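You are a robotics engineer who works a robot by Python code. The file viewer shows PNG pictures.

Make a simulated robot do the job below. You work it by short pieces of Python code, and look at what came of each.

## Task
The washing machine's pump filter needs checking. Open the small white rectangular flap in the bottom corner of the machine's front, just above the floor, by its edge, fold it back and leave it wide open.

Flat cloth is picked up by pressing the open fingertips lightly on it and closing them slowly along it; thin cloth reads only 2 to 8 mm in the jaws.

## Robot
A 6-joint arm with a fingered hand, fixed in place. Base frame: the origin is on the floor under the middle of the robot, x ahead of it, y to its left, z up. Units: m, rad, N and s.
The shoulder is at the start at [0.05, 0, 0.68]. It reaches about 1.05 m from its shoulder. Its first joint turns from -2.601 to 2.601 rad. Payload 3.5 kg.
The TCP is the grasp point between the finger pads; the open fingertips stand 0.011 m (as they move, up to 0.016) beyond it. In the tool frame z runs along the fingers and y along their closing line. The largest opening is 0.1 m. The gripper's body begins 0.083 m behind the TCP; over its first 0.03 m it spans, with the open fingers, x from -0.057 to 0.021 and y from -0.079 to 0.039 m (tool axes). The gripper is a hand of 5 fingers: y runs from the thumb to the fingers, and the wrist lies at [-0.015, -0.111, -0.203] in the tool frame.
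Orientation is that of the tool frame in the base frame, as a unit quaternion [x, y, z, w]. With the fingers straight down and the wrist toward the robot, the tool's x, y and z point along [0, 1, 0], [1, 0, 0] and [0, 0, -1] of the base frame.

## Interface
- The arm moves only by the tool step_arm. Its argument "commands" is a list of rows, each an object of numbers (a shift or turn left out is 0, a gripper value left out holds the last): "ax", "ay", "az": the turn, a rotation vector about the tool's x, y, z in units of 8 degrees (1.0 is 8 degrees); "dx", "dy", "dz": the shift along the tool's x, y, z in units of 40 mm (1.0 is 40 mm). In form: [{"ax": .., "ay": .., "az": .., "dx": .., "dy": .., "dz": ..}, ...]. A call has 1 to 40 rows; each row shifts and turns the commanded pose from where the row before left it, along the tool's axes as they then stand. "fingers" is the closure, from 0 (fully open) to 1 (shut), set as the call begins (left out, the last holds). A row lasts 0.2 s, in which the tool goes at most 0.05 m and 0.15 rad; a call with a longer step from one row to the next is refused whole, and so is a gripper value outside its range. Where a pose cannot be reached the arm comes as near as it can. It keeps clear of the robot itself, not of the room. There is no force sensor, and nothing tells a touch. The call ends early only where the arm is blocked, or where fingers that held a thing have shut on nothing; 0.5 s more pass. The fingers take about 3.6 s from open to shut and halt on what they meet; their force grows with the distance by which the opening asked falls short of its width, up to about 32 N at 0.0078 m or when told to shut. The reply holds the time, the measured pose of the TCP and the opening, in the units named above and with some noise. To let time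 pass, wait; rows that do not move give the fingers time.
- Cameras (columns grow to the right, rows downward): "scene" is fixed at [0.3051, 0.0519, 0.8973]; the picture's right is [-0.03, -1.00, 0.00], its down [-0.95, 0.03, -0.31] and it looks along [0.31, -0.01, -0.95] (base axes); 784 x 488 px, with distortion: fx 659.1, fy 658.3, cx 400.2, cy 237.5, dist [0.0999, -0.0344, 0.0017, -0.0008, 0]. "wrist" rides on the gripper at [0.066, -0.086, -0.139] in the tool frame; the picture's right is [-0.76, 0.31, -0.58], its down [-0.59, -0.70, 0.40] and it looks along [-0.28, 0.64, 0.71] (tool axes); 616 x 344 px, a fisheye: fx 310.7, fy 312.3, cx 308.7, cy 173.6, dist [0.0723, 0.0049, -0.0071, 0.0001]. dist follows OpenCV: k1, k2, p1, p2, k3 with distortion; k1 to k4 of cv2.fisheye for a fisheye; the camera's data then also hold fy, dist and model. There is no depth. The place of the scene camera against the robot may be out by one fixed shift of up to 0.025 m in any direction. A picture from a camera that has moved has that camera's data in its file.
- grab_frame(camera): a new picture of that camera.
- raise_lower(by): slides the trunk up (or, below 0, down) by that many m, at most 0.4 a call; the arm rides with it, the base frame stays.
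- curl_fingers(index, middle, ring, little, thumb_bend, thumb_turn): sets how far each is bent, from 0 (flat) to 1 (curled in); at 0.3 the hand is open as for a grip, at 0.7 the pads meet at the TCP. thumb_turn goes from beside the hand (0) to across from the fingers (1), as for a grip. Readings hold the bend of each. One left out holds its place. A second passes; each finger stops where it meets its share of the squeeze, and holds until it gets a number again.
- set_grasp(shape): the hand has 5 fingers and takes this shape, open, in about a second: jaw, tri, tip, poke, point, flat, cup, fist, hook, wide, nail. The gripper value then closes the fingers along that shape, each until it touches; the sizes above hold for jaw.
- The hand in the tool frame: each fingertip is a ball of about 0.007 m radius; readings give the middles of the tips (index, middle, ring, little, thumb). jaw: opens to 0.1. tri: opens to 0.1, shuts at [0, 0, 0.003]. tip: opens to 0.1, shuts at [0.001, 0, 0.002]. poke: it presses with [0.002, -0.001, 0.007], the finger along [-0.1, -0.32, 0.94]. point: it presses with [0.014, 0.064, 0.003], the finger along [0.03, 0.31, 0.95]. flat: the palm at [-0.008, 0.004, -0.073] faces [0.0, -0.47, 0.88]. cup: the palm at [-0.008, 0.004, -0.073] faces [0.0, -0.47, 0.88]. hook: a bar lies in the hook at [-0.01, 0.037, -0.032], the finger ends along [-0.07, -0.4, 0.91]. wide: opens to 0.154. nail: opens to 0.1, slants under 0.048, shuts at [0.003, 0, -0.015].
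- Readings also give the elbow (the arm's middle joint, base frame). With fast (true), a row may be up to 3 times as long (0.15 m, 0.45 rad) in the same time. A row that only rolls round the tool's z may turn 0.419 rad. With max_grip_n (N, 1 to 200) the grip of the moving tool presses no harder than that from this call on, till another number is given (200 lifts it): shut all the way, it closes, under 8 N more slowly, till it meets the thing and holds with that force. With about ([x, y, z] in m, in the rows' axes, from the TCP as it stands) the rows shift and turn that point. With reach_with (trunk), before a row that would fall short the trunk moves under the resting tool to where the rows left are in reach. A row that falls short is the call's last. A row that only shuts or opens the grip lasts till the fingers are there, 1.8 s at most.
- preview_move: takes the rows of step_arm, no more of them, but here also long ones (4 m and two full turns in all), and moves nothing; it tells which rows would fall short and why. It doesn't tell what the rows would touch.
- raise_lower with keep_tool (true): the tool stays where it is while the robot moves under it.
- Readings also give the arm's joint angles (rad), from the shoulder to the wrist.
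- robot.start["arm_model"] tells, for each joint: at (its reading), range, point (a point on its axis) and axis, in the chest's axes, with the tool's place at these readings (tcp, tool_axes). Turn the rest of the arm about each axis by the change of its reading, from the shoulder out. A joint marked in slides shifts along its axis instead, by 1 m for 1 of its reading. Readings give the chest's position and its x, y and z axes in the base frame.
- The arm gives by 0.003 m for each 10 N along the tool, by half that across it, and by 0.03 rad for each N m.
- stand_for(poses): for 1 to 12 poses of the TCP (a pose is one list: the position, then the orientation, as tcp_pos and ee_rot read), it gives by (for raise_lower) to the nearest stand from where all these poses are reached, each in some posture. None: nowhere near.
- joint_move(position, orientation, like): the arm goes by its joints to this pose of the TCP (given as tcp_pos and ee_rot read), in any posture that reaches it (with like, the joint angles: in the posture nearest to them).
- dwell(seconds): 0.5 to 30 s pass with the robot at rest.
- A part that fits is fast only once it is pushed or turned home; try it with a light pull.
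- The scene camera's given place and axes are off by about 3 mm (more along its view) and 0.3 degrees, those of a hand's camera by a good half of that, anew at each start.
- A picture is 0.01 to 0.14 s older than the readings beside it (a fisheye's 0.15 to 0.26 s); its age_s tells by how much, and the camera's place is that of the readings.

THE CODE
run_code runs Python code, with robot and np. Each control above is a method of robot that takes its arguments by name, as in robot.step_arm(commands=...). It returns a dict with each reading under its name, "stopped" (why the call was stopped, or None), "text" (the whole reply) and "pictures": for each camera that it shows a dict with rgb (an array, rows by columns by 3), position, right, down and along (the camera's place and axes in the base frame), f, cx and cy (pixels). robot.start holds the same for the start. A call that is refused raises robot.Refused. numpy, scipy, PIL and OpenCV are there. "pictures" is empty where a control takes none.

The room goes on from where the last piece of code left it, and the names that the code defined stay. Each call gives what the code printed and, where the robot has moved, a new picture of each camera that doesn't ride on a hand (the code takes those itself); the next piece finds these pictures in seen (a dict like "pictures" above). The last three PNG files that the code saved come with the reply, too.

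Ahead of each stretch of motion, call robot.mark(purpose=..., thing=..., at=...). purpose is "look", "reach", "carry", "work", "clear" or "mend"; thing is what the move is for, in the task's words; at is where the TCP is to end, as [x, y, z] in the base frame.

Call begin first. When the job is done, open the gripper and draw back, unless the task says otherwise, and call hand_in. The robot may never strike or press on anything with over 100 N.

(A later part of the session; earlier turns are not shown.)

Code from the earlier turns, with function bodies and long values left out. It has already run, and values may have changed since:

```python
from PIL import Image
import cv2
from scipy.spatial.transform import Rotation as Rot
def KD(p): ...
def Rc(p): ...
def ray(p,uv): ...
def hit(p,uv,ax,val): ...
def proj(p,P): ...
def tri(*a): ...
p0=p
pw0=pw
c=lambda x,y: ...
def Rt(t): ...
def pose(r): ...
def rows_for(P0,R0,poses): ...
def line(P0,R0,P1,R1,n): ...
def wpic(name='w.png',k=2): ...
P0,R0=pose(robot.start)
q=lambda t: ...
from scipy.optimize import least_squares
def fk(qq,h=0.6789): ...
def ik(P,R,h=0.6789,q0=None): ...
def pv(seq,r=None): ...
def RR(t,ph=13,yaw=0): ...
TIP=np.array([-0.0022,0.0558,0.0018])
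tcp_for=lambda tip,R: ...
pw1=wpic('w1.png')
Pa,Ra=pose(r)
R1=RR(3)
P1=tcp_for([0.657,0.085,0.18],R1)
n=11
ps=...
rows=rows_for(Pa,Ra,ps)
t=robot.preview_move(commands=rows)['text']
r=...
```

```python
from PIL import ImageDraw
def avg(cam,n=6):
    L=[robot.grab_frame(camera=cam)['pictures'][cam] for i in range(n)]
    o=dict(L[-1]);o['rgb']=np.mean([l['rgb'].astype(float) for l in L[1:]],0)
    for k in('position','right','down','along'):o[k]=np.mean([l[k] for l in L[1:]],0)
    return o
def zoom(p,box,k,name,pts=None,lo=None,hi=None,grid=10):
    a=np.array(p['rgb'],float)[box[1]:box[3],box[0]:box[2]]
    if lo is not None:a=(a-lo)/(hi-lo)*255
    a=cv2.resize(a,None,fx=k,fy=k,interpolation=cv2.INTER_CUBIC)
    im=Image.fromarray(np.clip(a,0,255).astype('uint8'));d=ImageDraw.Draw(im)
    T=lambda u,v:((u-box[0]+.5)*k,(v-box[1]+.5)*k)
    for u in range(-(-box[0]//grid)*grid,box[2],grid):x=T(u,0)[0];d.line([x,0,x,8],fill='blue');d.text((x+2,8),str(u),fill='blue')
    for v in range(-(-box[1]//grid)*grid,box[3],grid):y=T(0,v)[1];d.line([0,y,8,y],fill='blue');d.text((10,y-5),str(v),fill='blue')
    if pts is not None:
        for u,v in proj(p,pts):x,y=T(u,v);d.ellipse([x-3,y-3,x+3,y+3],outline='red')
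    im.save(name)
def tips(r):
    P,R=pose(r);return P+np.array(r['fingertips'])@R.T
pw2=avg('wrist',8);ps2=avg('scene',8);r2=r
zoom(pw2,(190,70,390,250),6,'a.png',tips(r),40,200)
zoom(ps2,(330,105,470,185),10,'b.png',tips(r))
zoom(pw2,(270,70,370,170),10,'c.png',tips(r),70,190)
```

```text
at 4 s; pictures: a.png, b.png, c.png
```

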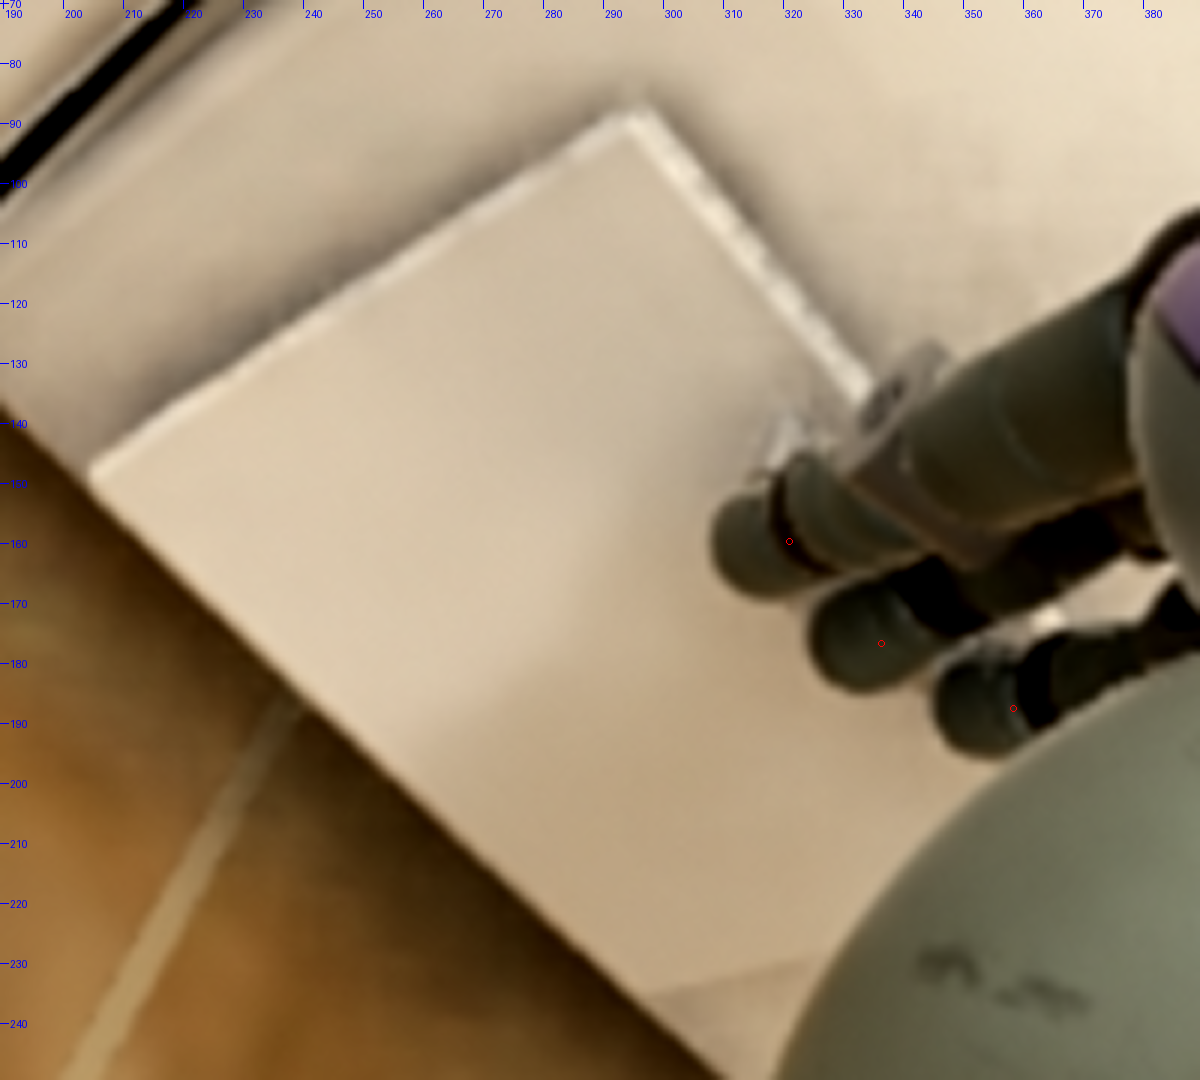

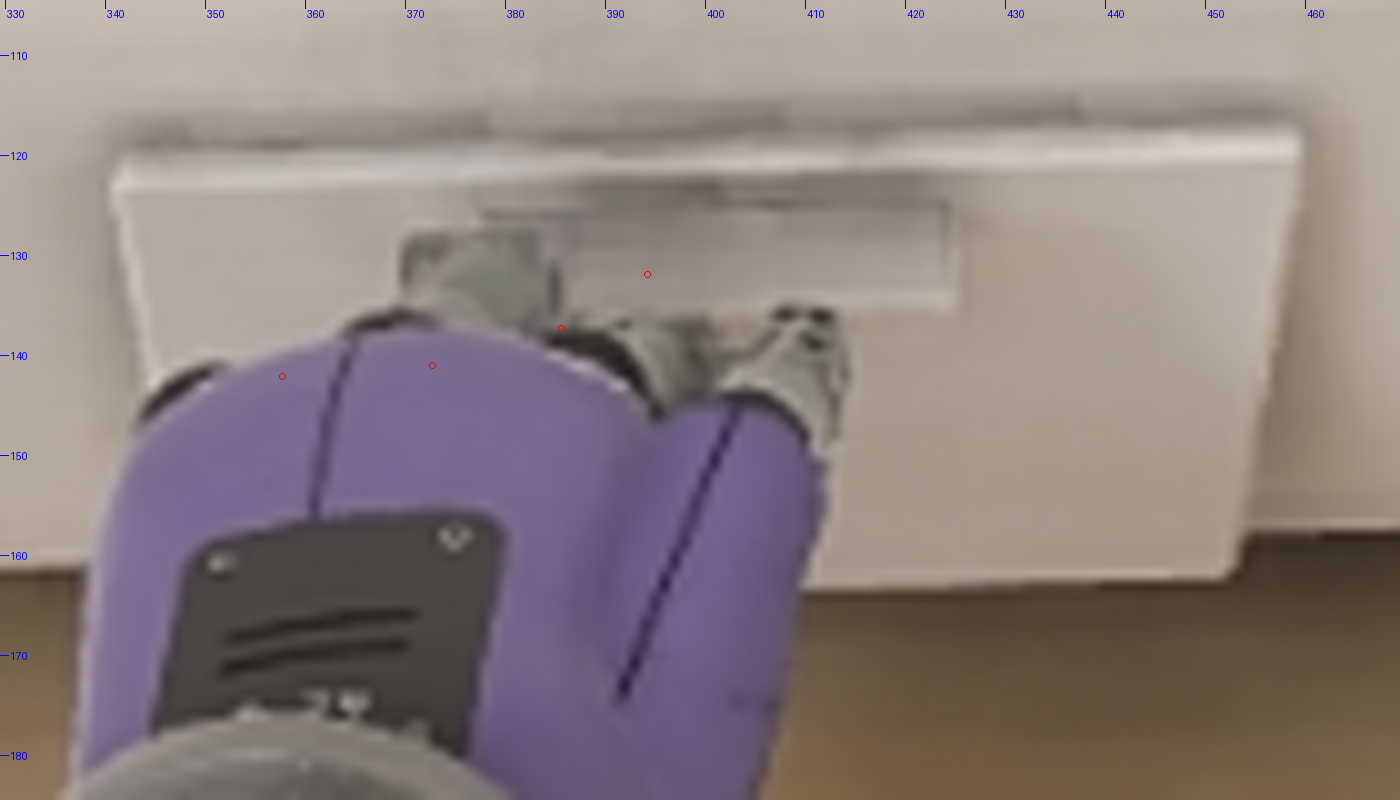

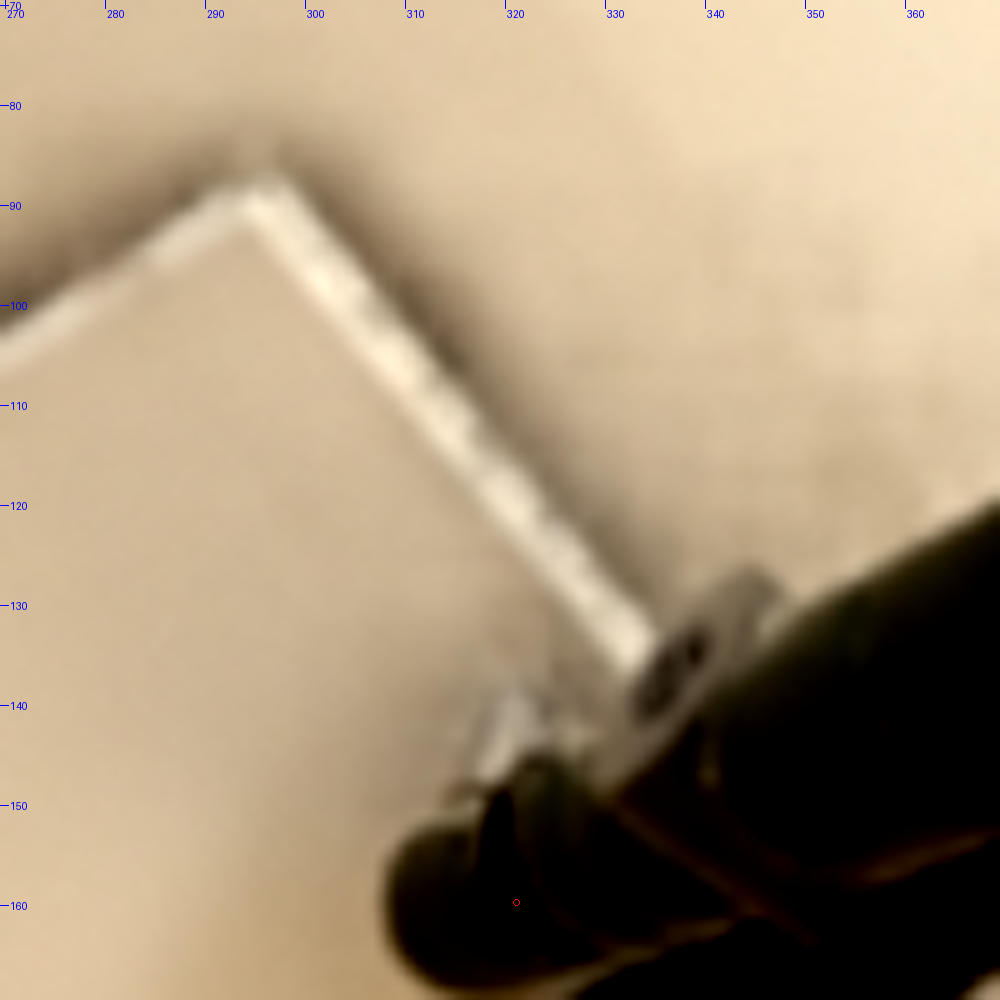

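```python
def adj(p,dp,dr,local):
    o=dict(p);R=Rc(p)
    o['position']=np.array(p['position'])+(R@dp if local else dp)
    R=R@Rot.from_rotvec(dr).as_matrix();o['right'],o['down'],o['along']=R.T;return o
def res(x,wt=1):
    S=adj(p0,x[0:3],x[3:6],False);W=[adj(w,x[6:9],x[9:12],True) for w in(pw0,pw1,pw2)]
    X,yl,yr,zb,zt,k=x[12:18];A=[*x[18:20],0];B=[*x[20:22],0]
    bl,br,tl,tr=[X,yl,zb],[X+k,yr,zb],[X,yl,zt],[X+k,yr,zt]
    e=[(proj(S,[bl,br,tl,tr,A,B])-[(348.9,165.3),(453,162.2),(341.3,124),(459.5,120.6),(171,271),(403.5,264)]).ravel()/0.6,
       (proj(W[2],[bl,br,tl,B])-[(204,151),(297,236),(294,92.5),(171,309.5)]).ravel()/0.8,
       (proj(W[0],[A])-[(164.5,246.5)]).ravel()/1.2,(proj(W[1],[A,B])-[(177.5,232.5),(355,339)]).ravel()/1.2,
       wt*(proj(W[2],tips(r2)[:3])-[(317.5,160),(333.5,175.5),(354.5,186.5)]).ravel()/1.5,
       x[0:3]/0.015,x[3:6]/0.004,x[6:9]/0.002,x[9:12]/0.003,[k/0.002]]
    return np.concatenate(e)
x0=np.r_[np.zeros(12),0.7,0.13,-0.01,0.03,0.15,0,0.56,0.38,0.56,0.06]
for wt in(0,1):
    so=least_squares(res,x0,x_scale=0.01,args=(wt,));xs=so.x
    print(xs,so.cost);print(np.sqrt(np.diag(np.linalg.inv(so.jac.T@so.jac)))[12:18])
SC=lambda p:adj(p,xs[0:3],xs[3:6],False);WC=lambda p:adj(p,xs[6:9],xs[9:12],True)
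X,yl,yr,zb,zt=xs[12:17]
S=SC(p0);W=WC(pw2)
print('top back',hit(S,(341.7,119.8),2,zt),hit(W,(297,86.5),2,zt),hit(W,(335,132),2,zt),hit(W,(331,137),2,zt))
a=hit(S,(377,126.4),0,X);print('lip root',a,hit(S,(424,125),0,X),hit(W,(321,138),0,X))
print('lip front',hit(S,(424.5,134.5),2,a[2]),hit(S,(424.5,135.7),2,a[2]-0.004))
print('machine bottom',[ (hit(S,(335,161),2,z),hit(W,(190,137),2,z)) for z in(0.01,0.02,0.03)])
zoom(p0,(360,110,440,145),16,'a.png',None,140,225)
```

```text
[ 0.0093  0.0141  0.0045  0.0008 -0.004   0.004   0.0022 -0.0005 -0.0017
 -0.0002  0.0014 -0.0028  0.6974  0.13   -0.0152  0.0498  0.1728  0.0005
  0.5663  0.3844  0.5653  0.0586] 7.81065864753447
[0.003  0.0022 0.0027 0.0028 0.002  0.0008]
[ 0.0083  0.0138  0.0041  0.0008 -0.0041  0.004   0.002   0.0003 -0.002
 -0.0006  0.0014 -0.0028  0.6963  0.1296 -0.0154  0.0497  0.1726  0.0005
  0.5652  0.3841  0.5643  0.0584] 8.257695839961464
[0.0023 0.0012 0.002  0.0027 0.0018 0.0008]
top back [0.7026 0.1294 0.1726] [0.7044 0.1298 0.1726] [0.7057 0.0812 0.1726] [0.6965 0.0834 0.1726]
lip root [0.6963 0.0864 0.1648] [0.6963 0.0282 0.1648] [0.6963 0.0864 0.1648]
lip front [0.6833 0.0281 0.1648] [0.6837 0.028  0.1608]
machine bottom [(array([0.7222, 0.1538, 0.01  ]), array([0.7259, 0.1436, 0.01  ])), (array([0.7176, 0.1528, 0.02  ]), array([0.7183, 0.1449, 0.02  ])), (array([0.713 , 0.1519, 0.03  ]), array([0.7108, 0.1461, 0.03  ]))]
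at 4 s; pictures: a.png
```

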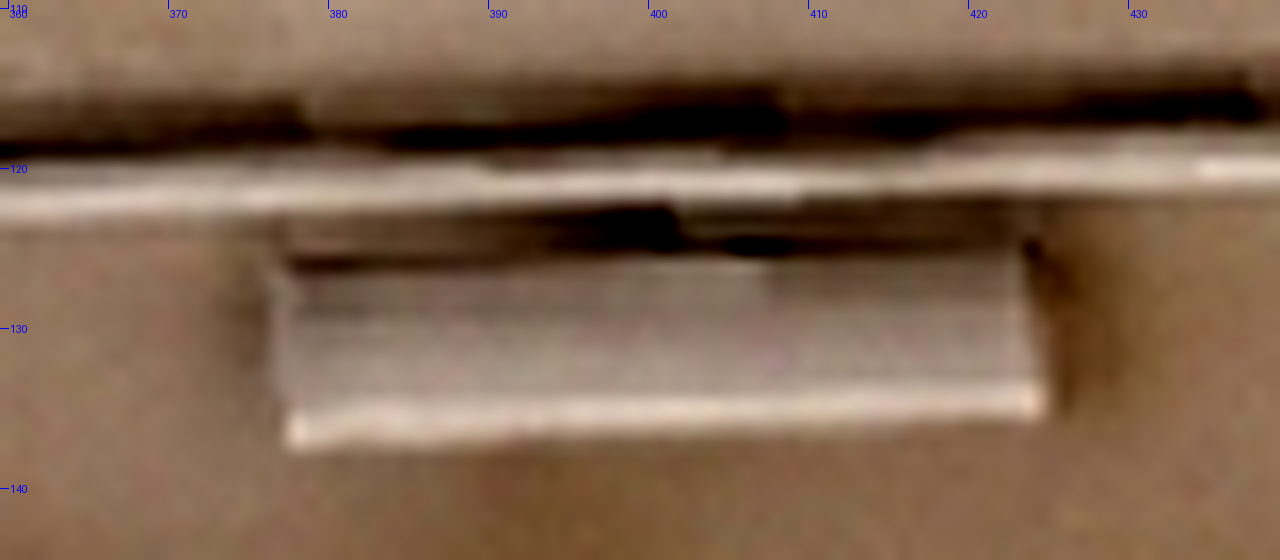

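```python
def rect(p,X,ys=(0.22,-0.08),zs=(0.36,0.0),k=2000):
    yy,zz=np.meshgrid(np.arange(ys[0],ys[1],-1/k),np.arange(zs[0],zs[1],-1/k))
    uv=proj(p,np.c_[np.full(yy.size,X),yy.ravel(),zz.ravel()]).astype('float32').reshape(*yy.shape,2)
    return cv2.remap(np.array(p['rgb'],'float32'),uv[...,0],uv[...,1],cv2.INTER_CUBIC)
def hp(a):
    g=a.mean(2);return np.clip(128+(cv2.GaussianBlur(g,(0,0),1.5)/(cv2.GaussianBlur(g,(0,0),14)+1e-3)-1)*4000,0,255)
Image.fromarray(np.hstack([hp(rect(SC(ps2),0.71)),hp(rect(W,0.71))]).astype('uint8')).save('a.png')
Image.fromarray(np.clip(np.hstack([rect(S,0.71),rect(W,0.71)]),0,255).astype('uint8')).save('b.png')
```

```text
at 4 s; pictures: a.png, b.png
```

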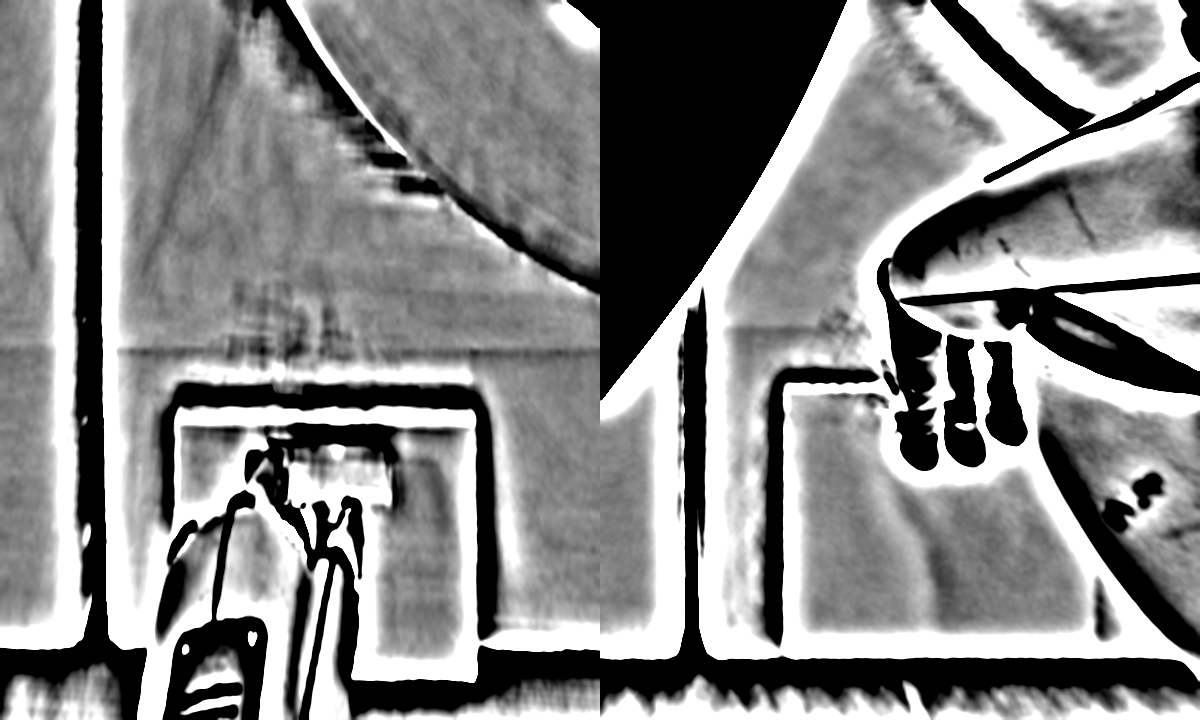

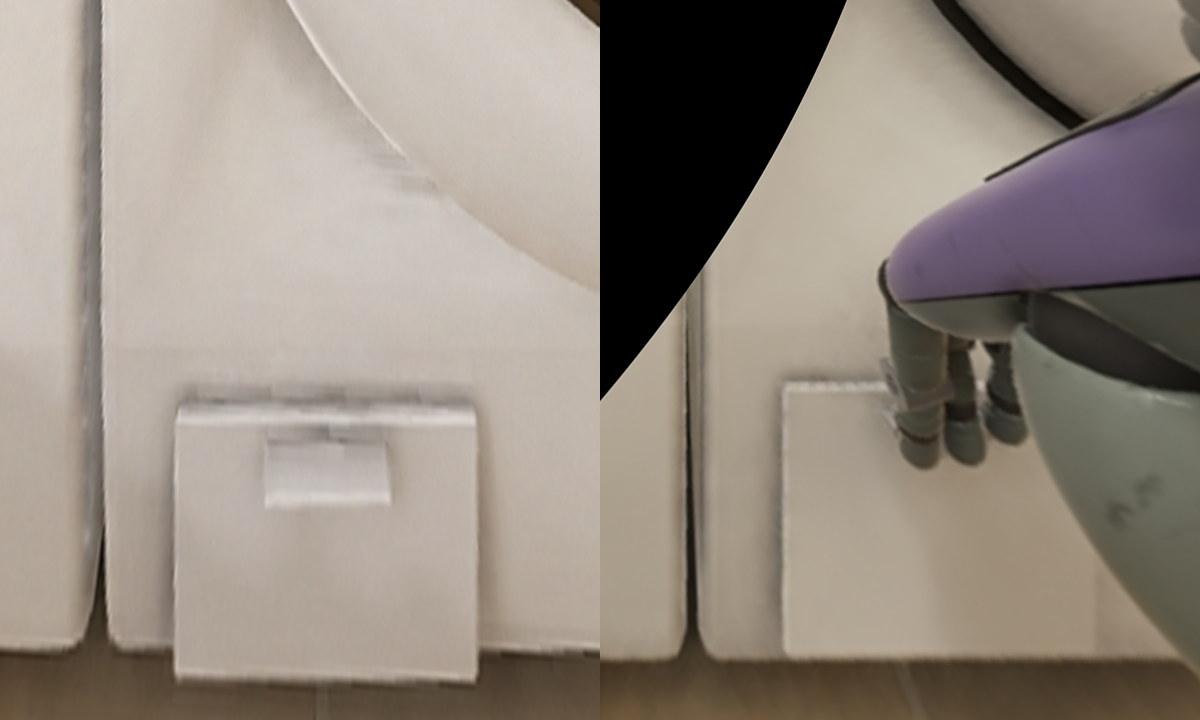

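```python
Pc,Rc_=P1,R1
R2=RR(9,13,-4);P2=tcp_for([0.688,0.058,0.179],R2)
robot.mark(purpose='reach',thing='lip on the top edge of the flap',at=[float(x) for x in P2])
def go(ps,**k):
    global Pc,Rc_,r
    rows=rows_for(Pc,Rc_,ps)
    t=robot.preview_move(commands=rows)['text']
    if not t.startswith('every'): print(t);return
    r=robot.step_arm(commands=rows,**k);Pc,Rc_=ps[-1]
    P,R=pose(r);print('stopped',r['stopped'],'err',P-Pc,Rot.from_matrix(R@Rc_.T).as_rotvec(),'\nbend',r['bend'],r['fingertips'][:3],'\ntips',tips(r)[:3],'\nq',r['joint angles'],r['chest position'])
go(line(Pc,Rc_,P2,R2,5))
pw3=avg('wrist',6);ps3=avg('scene',4);r3=r
def flap(th,H=(0.6995,0.05)):
    pts=np.array([[X,yl,zb],[X,yr,zb],[X,yl,zt],[X,yr,zt],[X+.0065,yl,zt],[X+.0065,yr,zt],[X,.0864,.165],[X,.028,.165],[X-.0125,.0864,.165],[X-.0125,.028,.165]])
    h=np.array([H[0],0,H[1]]);return h+Rot.from_euler('y',-th,degrees=True).apply(pts-h)
zoom(WC(pw3),(240,60,400,210),7,'a.png',np.r_[tips(r),flap(0)],30,190)
zoom(SC(ps3),(330,90,470,180),8,'b.png',np.r_[tips(r),flap(0)])
Image.fromarray(pw3['rgb'].astype('uint8')).resize((1232,688),Image.BICUBIC).save('w.png')
```

```text
stopped None err [-0.0003 -0.0002 -0.0013] [0.0048 0.0037 0.002 ] 
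bend [0.3, 0.3, 0.3, 0.3, 0.3, 0.98] [[0.0065, 0.0552, -0.0004], [-0.0109, 0.0563, 0.004], [-0.0279, 0.0572, -0.0004]] 
tips [[0.6877 0.0669 0.1776]
 [0.6877 0.0489 0.1773]
 [0.6862 0.0333 0.1854]] 
q [-0.227, 1.089, 0.0, 0.035, -0.883, -0.506, 0.901] [0.0003, 0.0004, 0.5917]
at 6 s; pictures: scene, a.png, b.png, w.png
```

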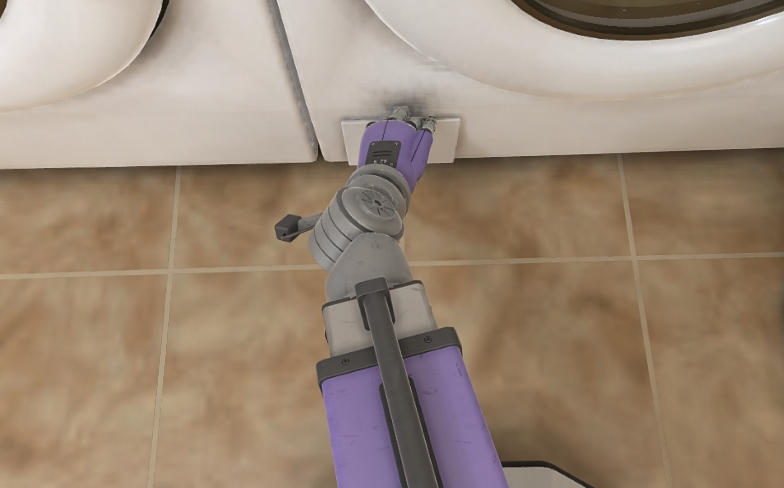

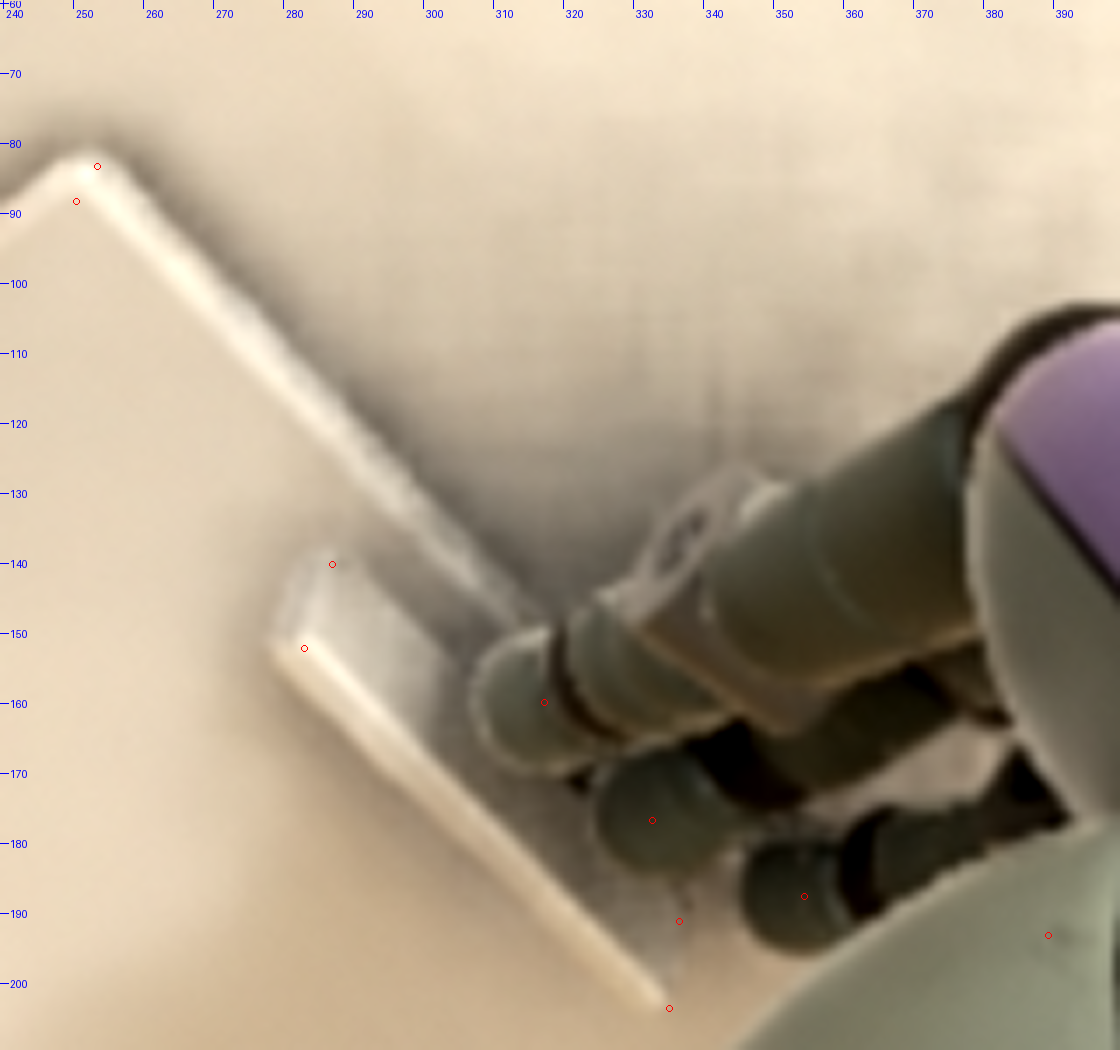

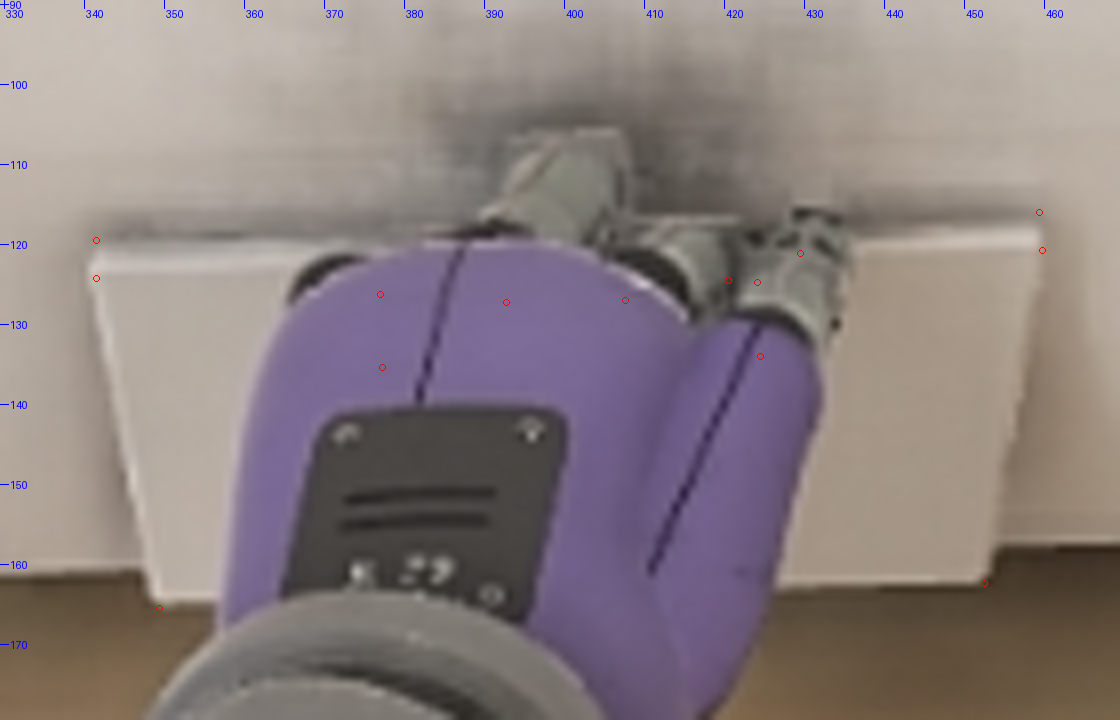

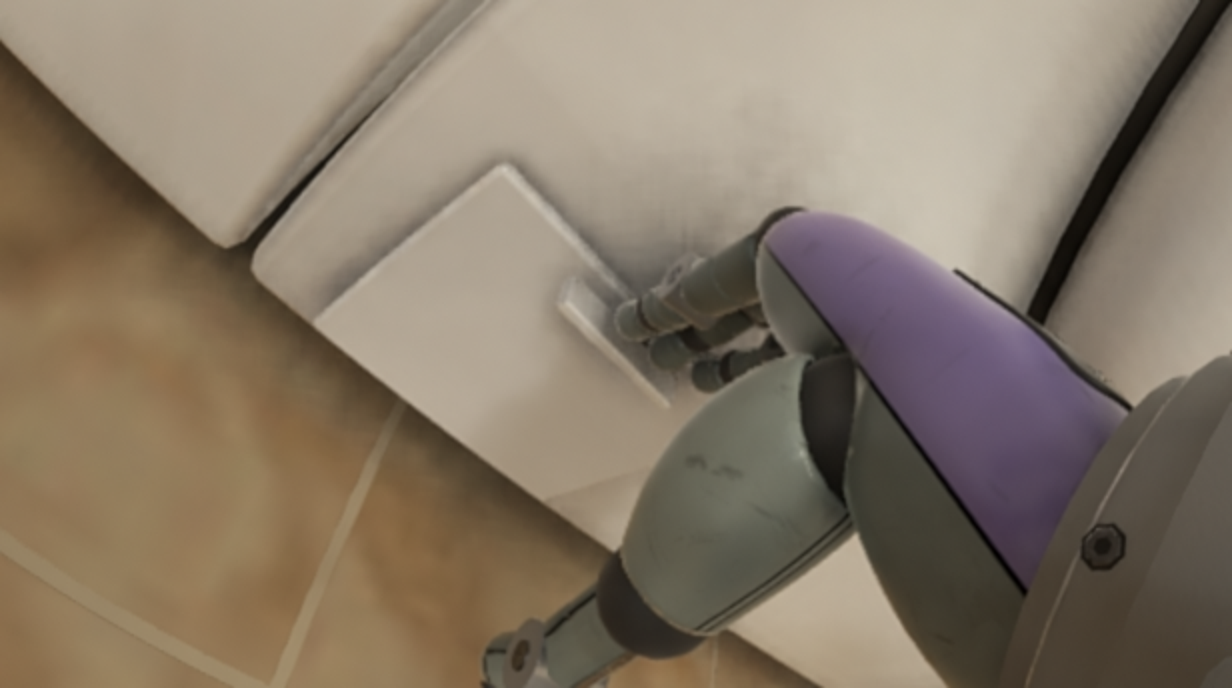

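```python
P3=tcp_for([0.6885,0.058,0.1685],R2)
robot.mark(purpose='reach',thing='lip on the top edge of the flap',at=[float(x) for x in P3])
go(line(Pc,Rc_,P3,R2,4))
def look(th=0,box=(240,60,400,210),k=7):
    global pwl,psl
    pwl=avg('wrist',5);psl=avg('scene',3)
    zoom(WC(pwl),box,k,'a.png',np.r_[tips(r),flap(th)],30,200)
    zoom(WC(pwl),(0,0,616,344),2,'w.png',flap(th),grid=50)
look()
```

```text
stopped None err [-0.     -0.0007  0.0028] [ 0.0057 -0.0061  0.0032] 
bend [0.3, 0.3, 0.3, 0.3, 0.3, 0.98] [[0.0054, 0.0558, -0.0001], [-0.012, 0.0569, 0.0043], [-0.0279, 0.0572, -0.0004]] 
tips [[0.689  0.0652 0.1718]
 [0.6889 0.0473 0.1715]
 [0.6869 0.0329 0.1795]] 
q [-0.227, 1.073, 0.0, 0.038, -0.92, -0.492, 0.942] [-0.0, 0.0004, 0.5919]
at 7 s; pictures: scene, a.png, w.png
```

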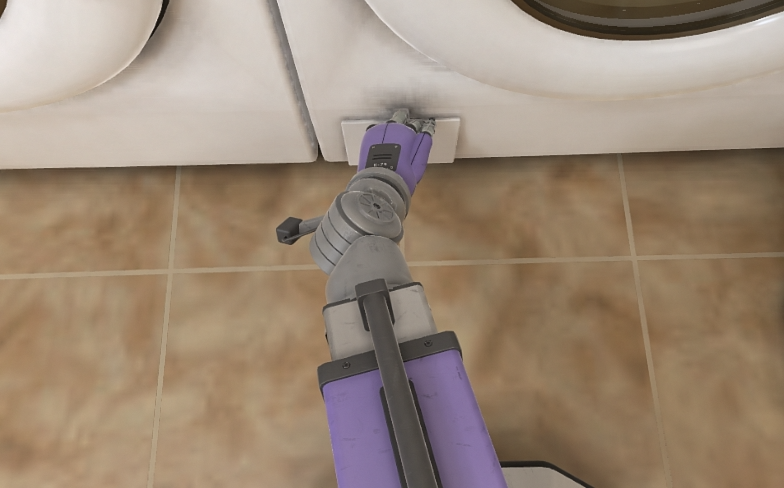

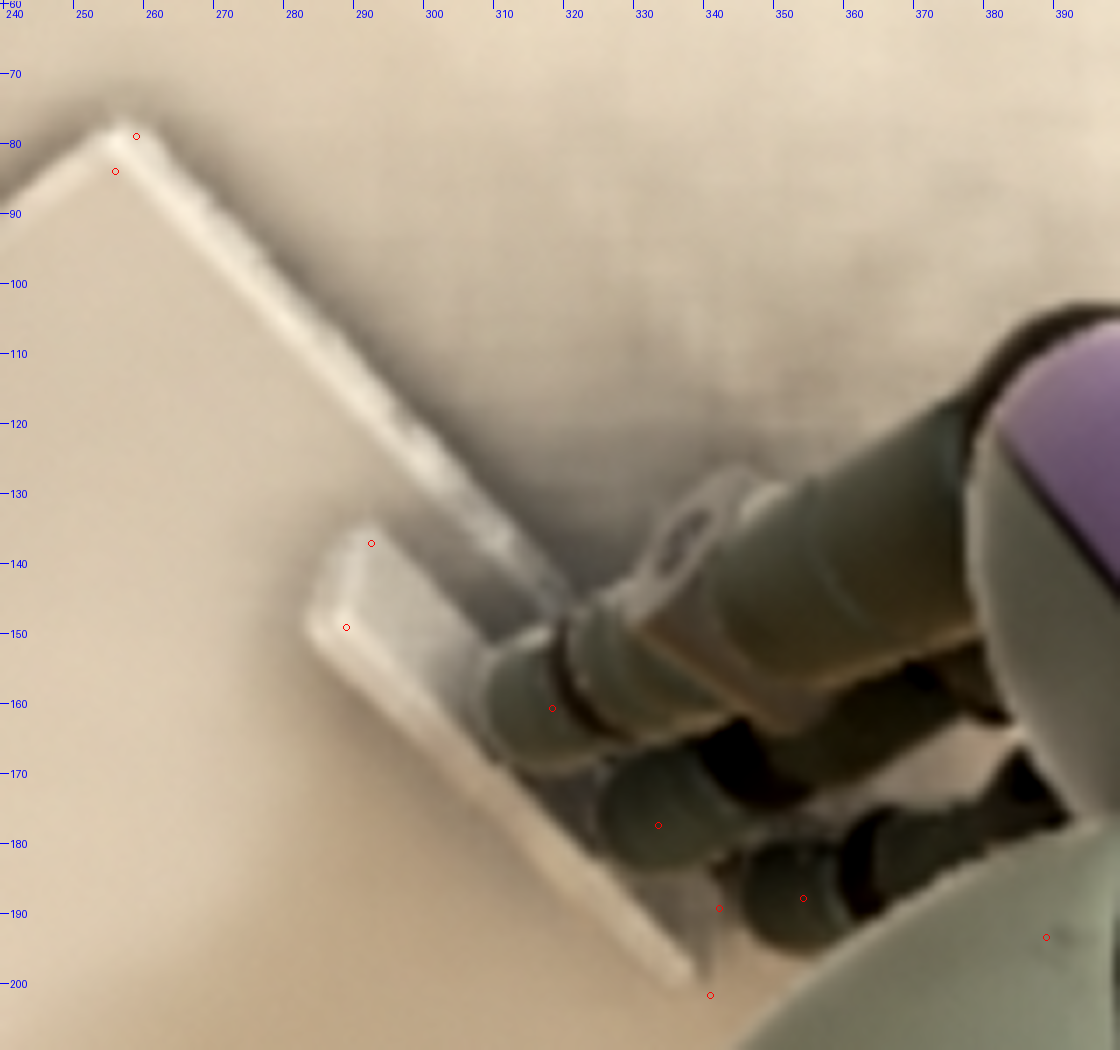

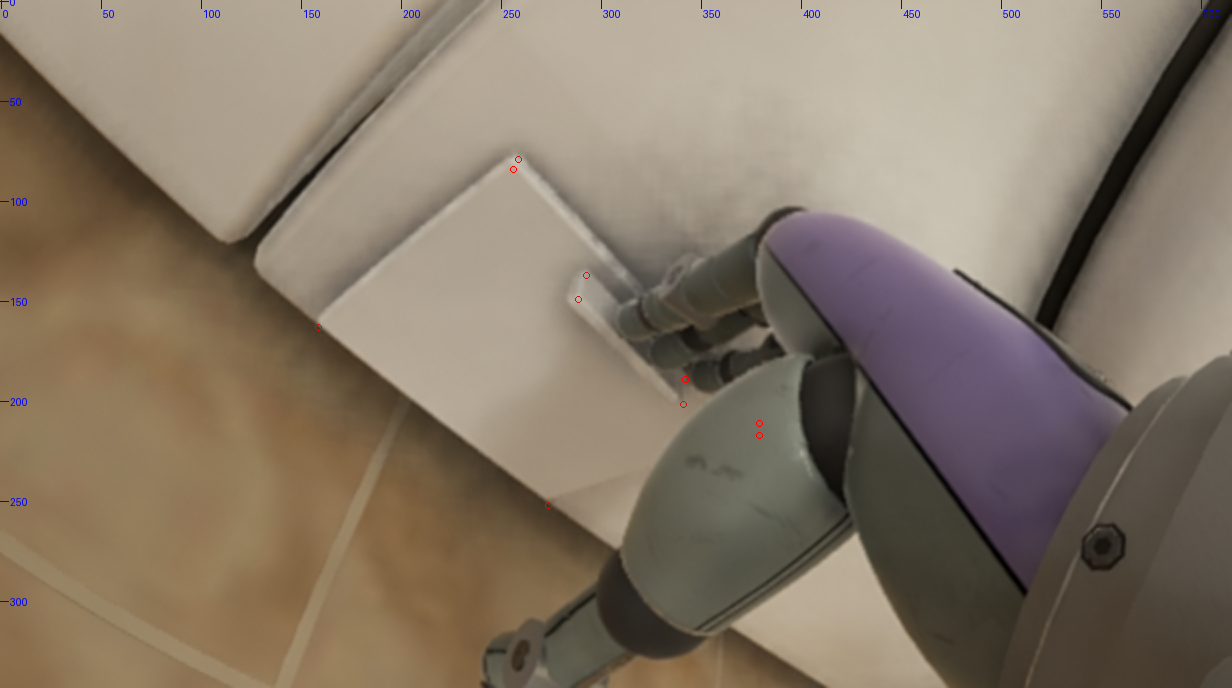

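```python
H=np.array([0.6995,0,0.05])
def arc(p,th): return H+Rot.from_euler('y',-th,degrees=True).apply(np.array(p)-H)
sm=lambda u:u*u*(3-2*u)
n=12
ps=[(tcp_for(arc([0.6885,0.058,0.1675],20*sm(i/n)),R2),R2) for i in range(1,n+1)]
print(ik(*ps[-1],0.5917,r['joint angles'])[0])
robot.mark(purpose='work',thing='flap, drawn open by its top edge',at=[float(x) for x in ps[-1][0]])
go(ps)
look(20)
```

```text
[-0.2555  1.0122  0.      0.014  -1.0254 -0.4871  1.0714]
stopped None err [ 0.0003 -0.0003  0.005 ] [-0.0005 -0.0235 -0.001 ] 
bend [0.3, 0.31, 0.3, 0.3, 0.28, 0.98] [[0.006, 0.0548, 0.0002], [-0.011, 0.0563, 0.0036], [-0.0279, 0.0572, -0.0004]] 
tips [[0.6488 0.066  0.1625]
 [0.6489 0.0487 0.1633]
 [0.6473 0.0332 0.171 ]] 
q [-0.257, 1.012, 0.0, 0.009, -1.072, -0.48, 1.119] [-0.0003, 0.0004, 0.5918]
at 10 s; pictures: scene, a.png, w.png
```

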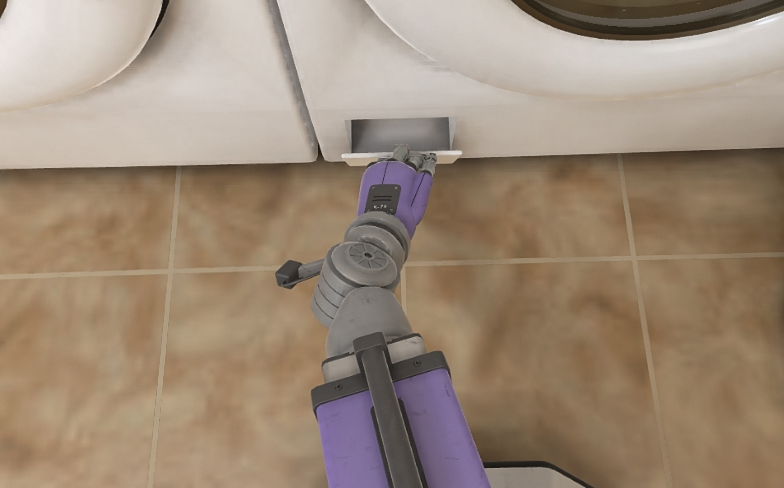

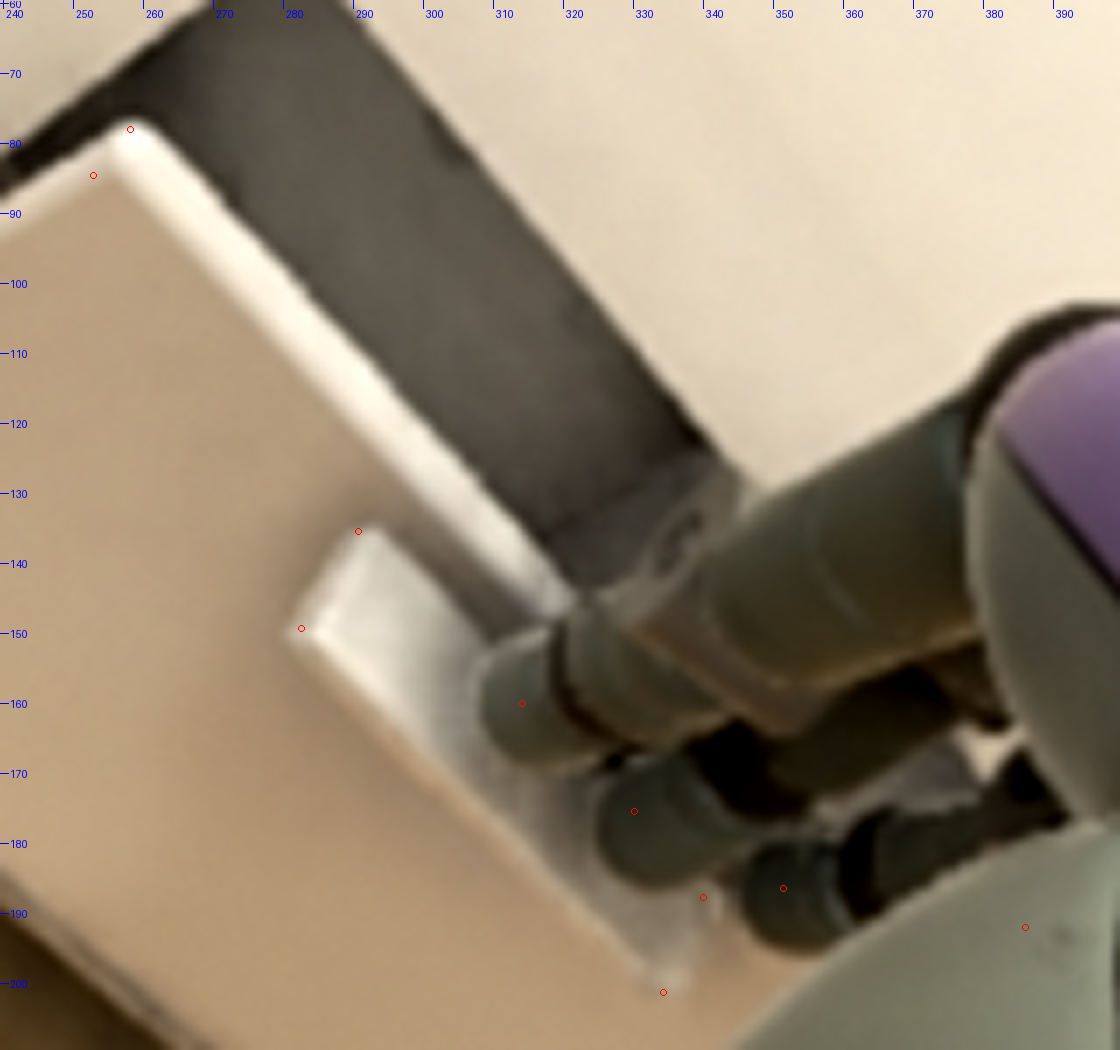

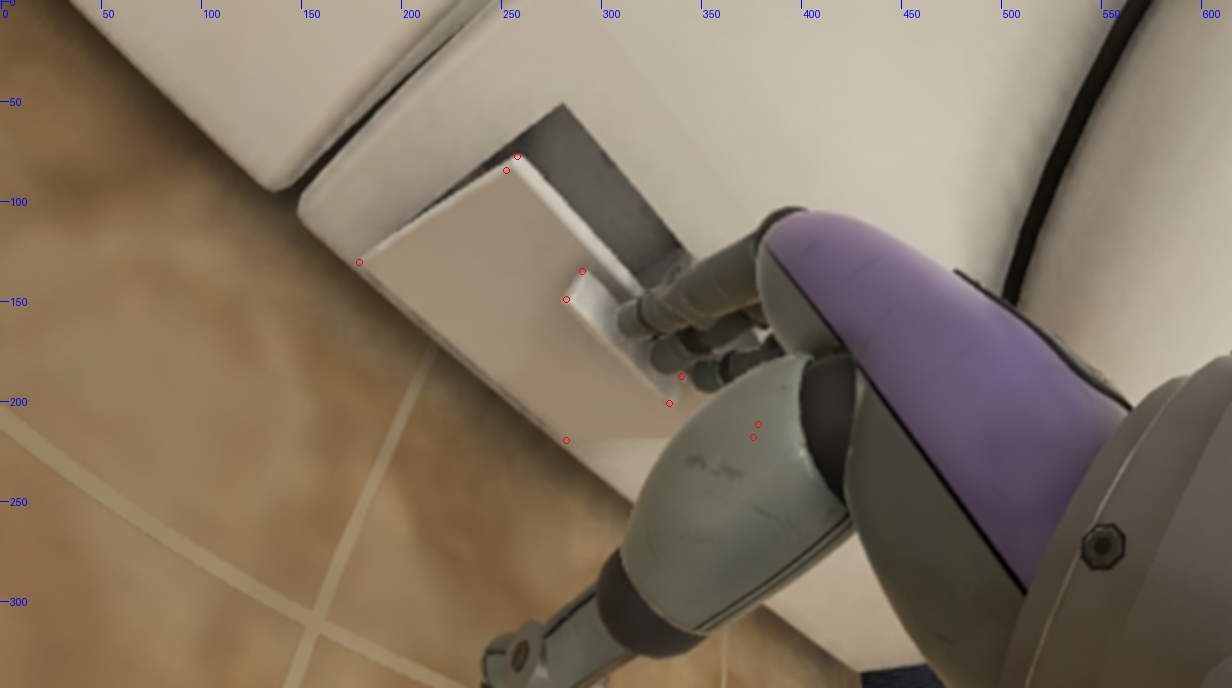

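```python
from scipy.interpolate import CubicSpline
def spline(keys,n,ph=13,yaw=-4):
    K=np.array(keys,float);s=np.r_[0,np.cumsum(np.linalg.norm(np.diff(K[:,:3],axis=0),axis=1))];cs=CubicSpline(s/s[-1],K,bc_type='natural')
    out=[]
    for i in range(1,n+1):
        v=cs(sm(i/n));R=RR(v[3],ph,yaw);out.append((tcp_for(v[:3],R),R))
    return out
t0=Pc+Rc_@TIP
ps=spline([[*t0,9],[0.6445,0.058,0.174,8],[0.656,0.058,0.184,6.5],[0.673,0.058,0.176,5],[0.678,0.058,0.155,3]],10)
robot.mark(purpose='reach',thing='behind the top edge of the flap',at=[float(x) for x in ps[-1][0]])
go(ps)
look(20,(220,70,400,240),6)
```

```text
would fall short: row 3 (row 3: joint 3 at its end (1 is at the shoulder); short by 0.004 m and 0.0 rad; another posture of the arm reaches the last pose; with reach_with the robot looks for a place from which the rows are in reach)
fingertips at the last pose, as now bent (base frame): [[0.678, 0.066, 0.155], [0.678, 0.048, 0.154], [0.677, 0.033, 0.162], [0.671, 0.023, 0.186], [0.565, 0.067, 0.147]]
at 10 s; pictures: scene, a.png, w.png
```

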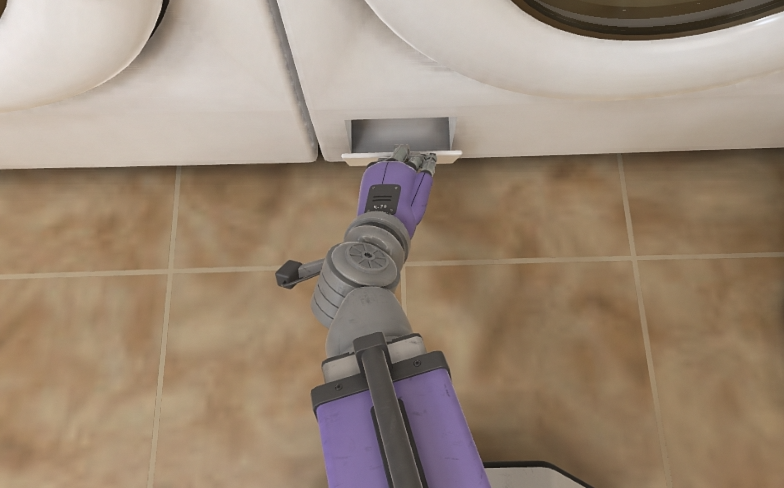

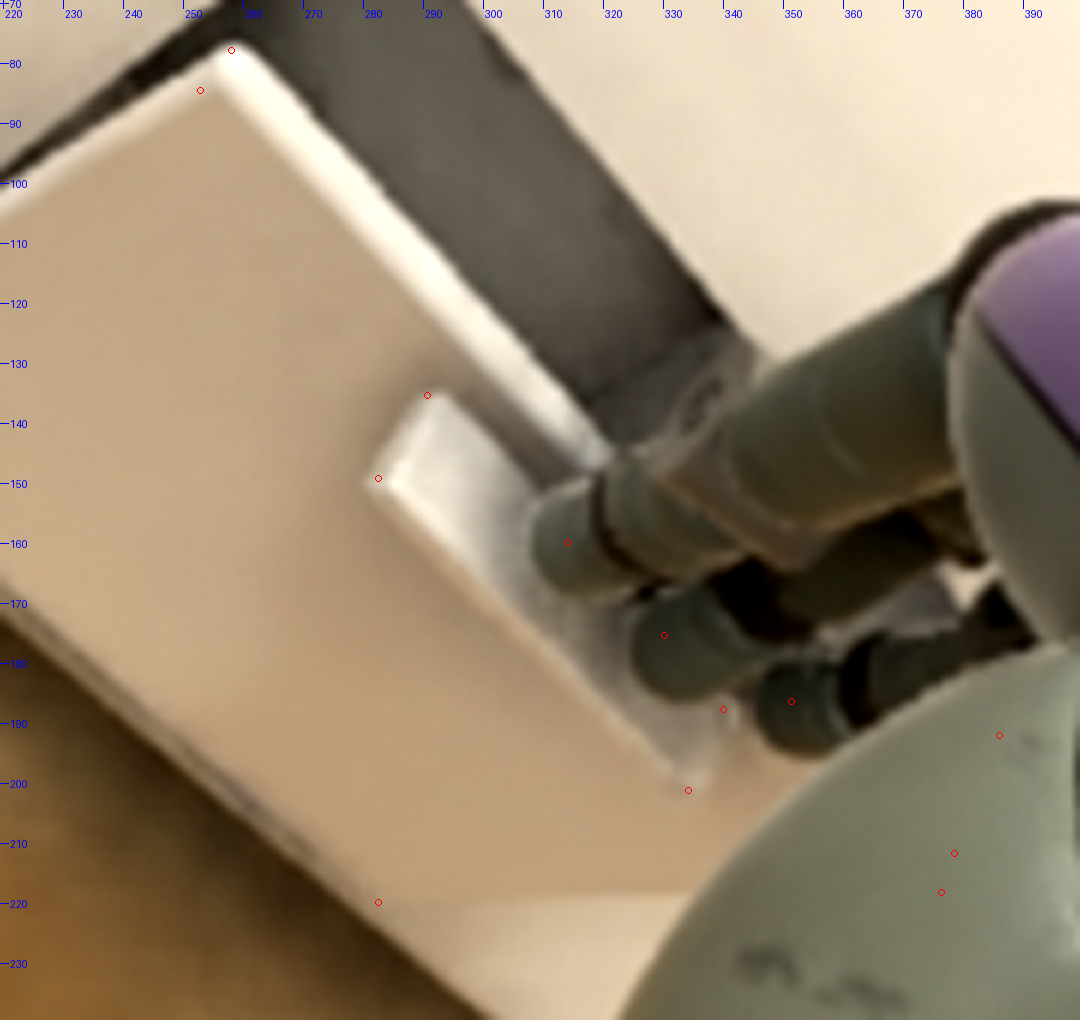

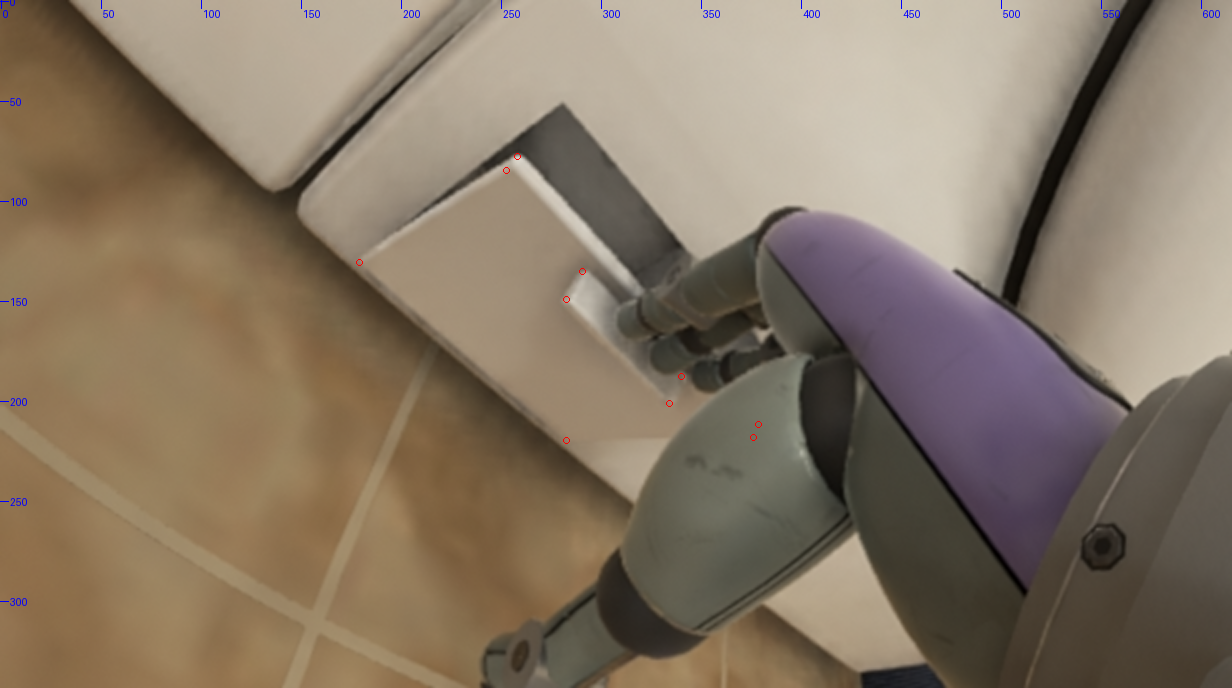

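```python
ps=spline([[*t0,9],[0.645,0.058,0.174,4],[0.656,0.058,0.184,2.5],[0.673,0.058,0.176,2],[0.678,0.058,0.155,2]],10)
for P,R in ps: print(P+R@TIP,ik(P,R,0.5917,r['joint angles'])[0])
robot.mark(purpose='reach',thing='behind the top edge of the flap',at=[float(x) for x in ps[-1][0]])
go(ps)
look(20,(220,70,400,240),6)
```

```text
[0.648  0.058  0.1587] [-0.2546  1.0207 -0.      0.0126 -0.989  -0.4952  1.0332]
[0.6457 0.058  0.1642] [-0.2518  1.0437 -0.      0.0093 -0.8984 -0.5199  0.9376]
[0.6446 0.058  0.1721] [-0.2473  1.0759 -0.      0.0069 -0.7941 -0.5578  0.8256]
[0.6496 0.058  0.1807] [-0.2411  1.1088  0.      0.0092 -0.7193 -0.5931  0.7414]
[0.6599 0.058  0.1841] [-0.2342  1.1292  0.      0.0177 -0.6822 -0.6116  0.6963]
[0.6701 0.058  0.1792] [-0.2284  1.1311 -0.      0.0292 -0.671  -0.6131  0.6812]
[0.6757 0.058  0.1709] [-0.2255  1.1217  0.      0.0379 -0.6758 -0.6051  0.686 ]
[0.6775 0.058  0.1629] [-0.2246  1.1093  0.      0.043  -0.6868 -0.595   0.6988]
[0.6779 0.058  0.1571] [-0.2245  1.0997 -0.      0.0459 -0.6963 -0.5872  0.7101]
[0.678 0.058 0.155] [-0.2244  1.0961 -0.      0.0469 -0.7    -0.5843  0.7144]
stopped None err [-0.0002 -0.0009 -0.0005] [-0.0002 -0.0005 -0.003 ] 
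bend [0.3, 0.3, 0.3, 0.3, 0.28, 0.98] [[0.0055, 0.0557, -0.0002], [-0.0111, 0.0564, 0.004], [-0.0279, 0.0572, -0.0004]] 
tips [[0.6782 0.0648 0.1547]
 [0.6777 0.0477 0.1544]
 [0.6771 0.0323 0.1625]] 
q [-0.222, 1.096, 0.0, 0.047, -0.698, -0.579, 0.71] [0.0003, 0.0004, 0.5917]
at 13 s; pictures: scene, a.png, w.png
```

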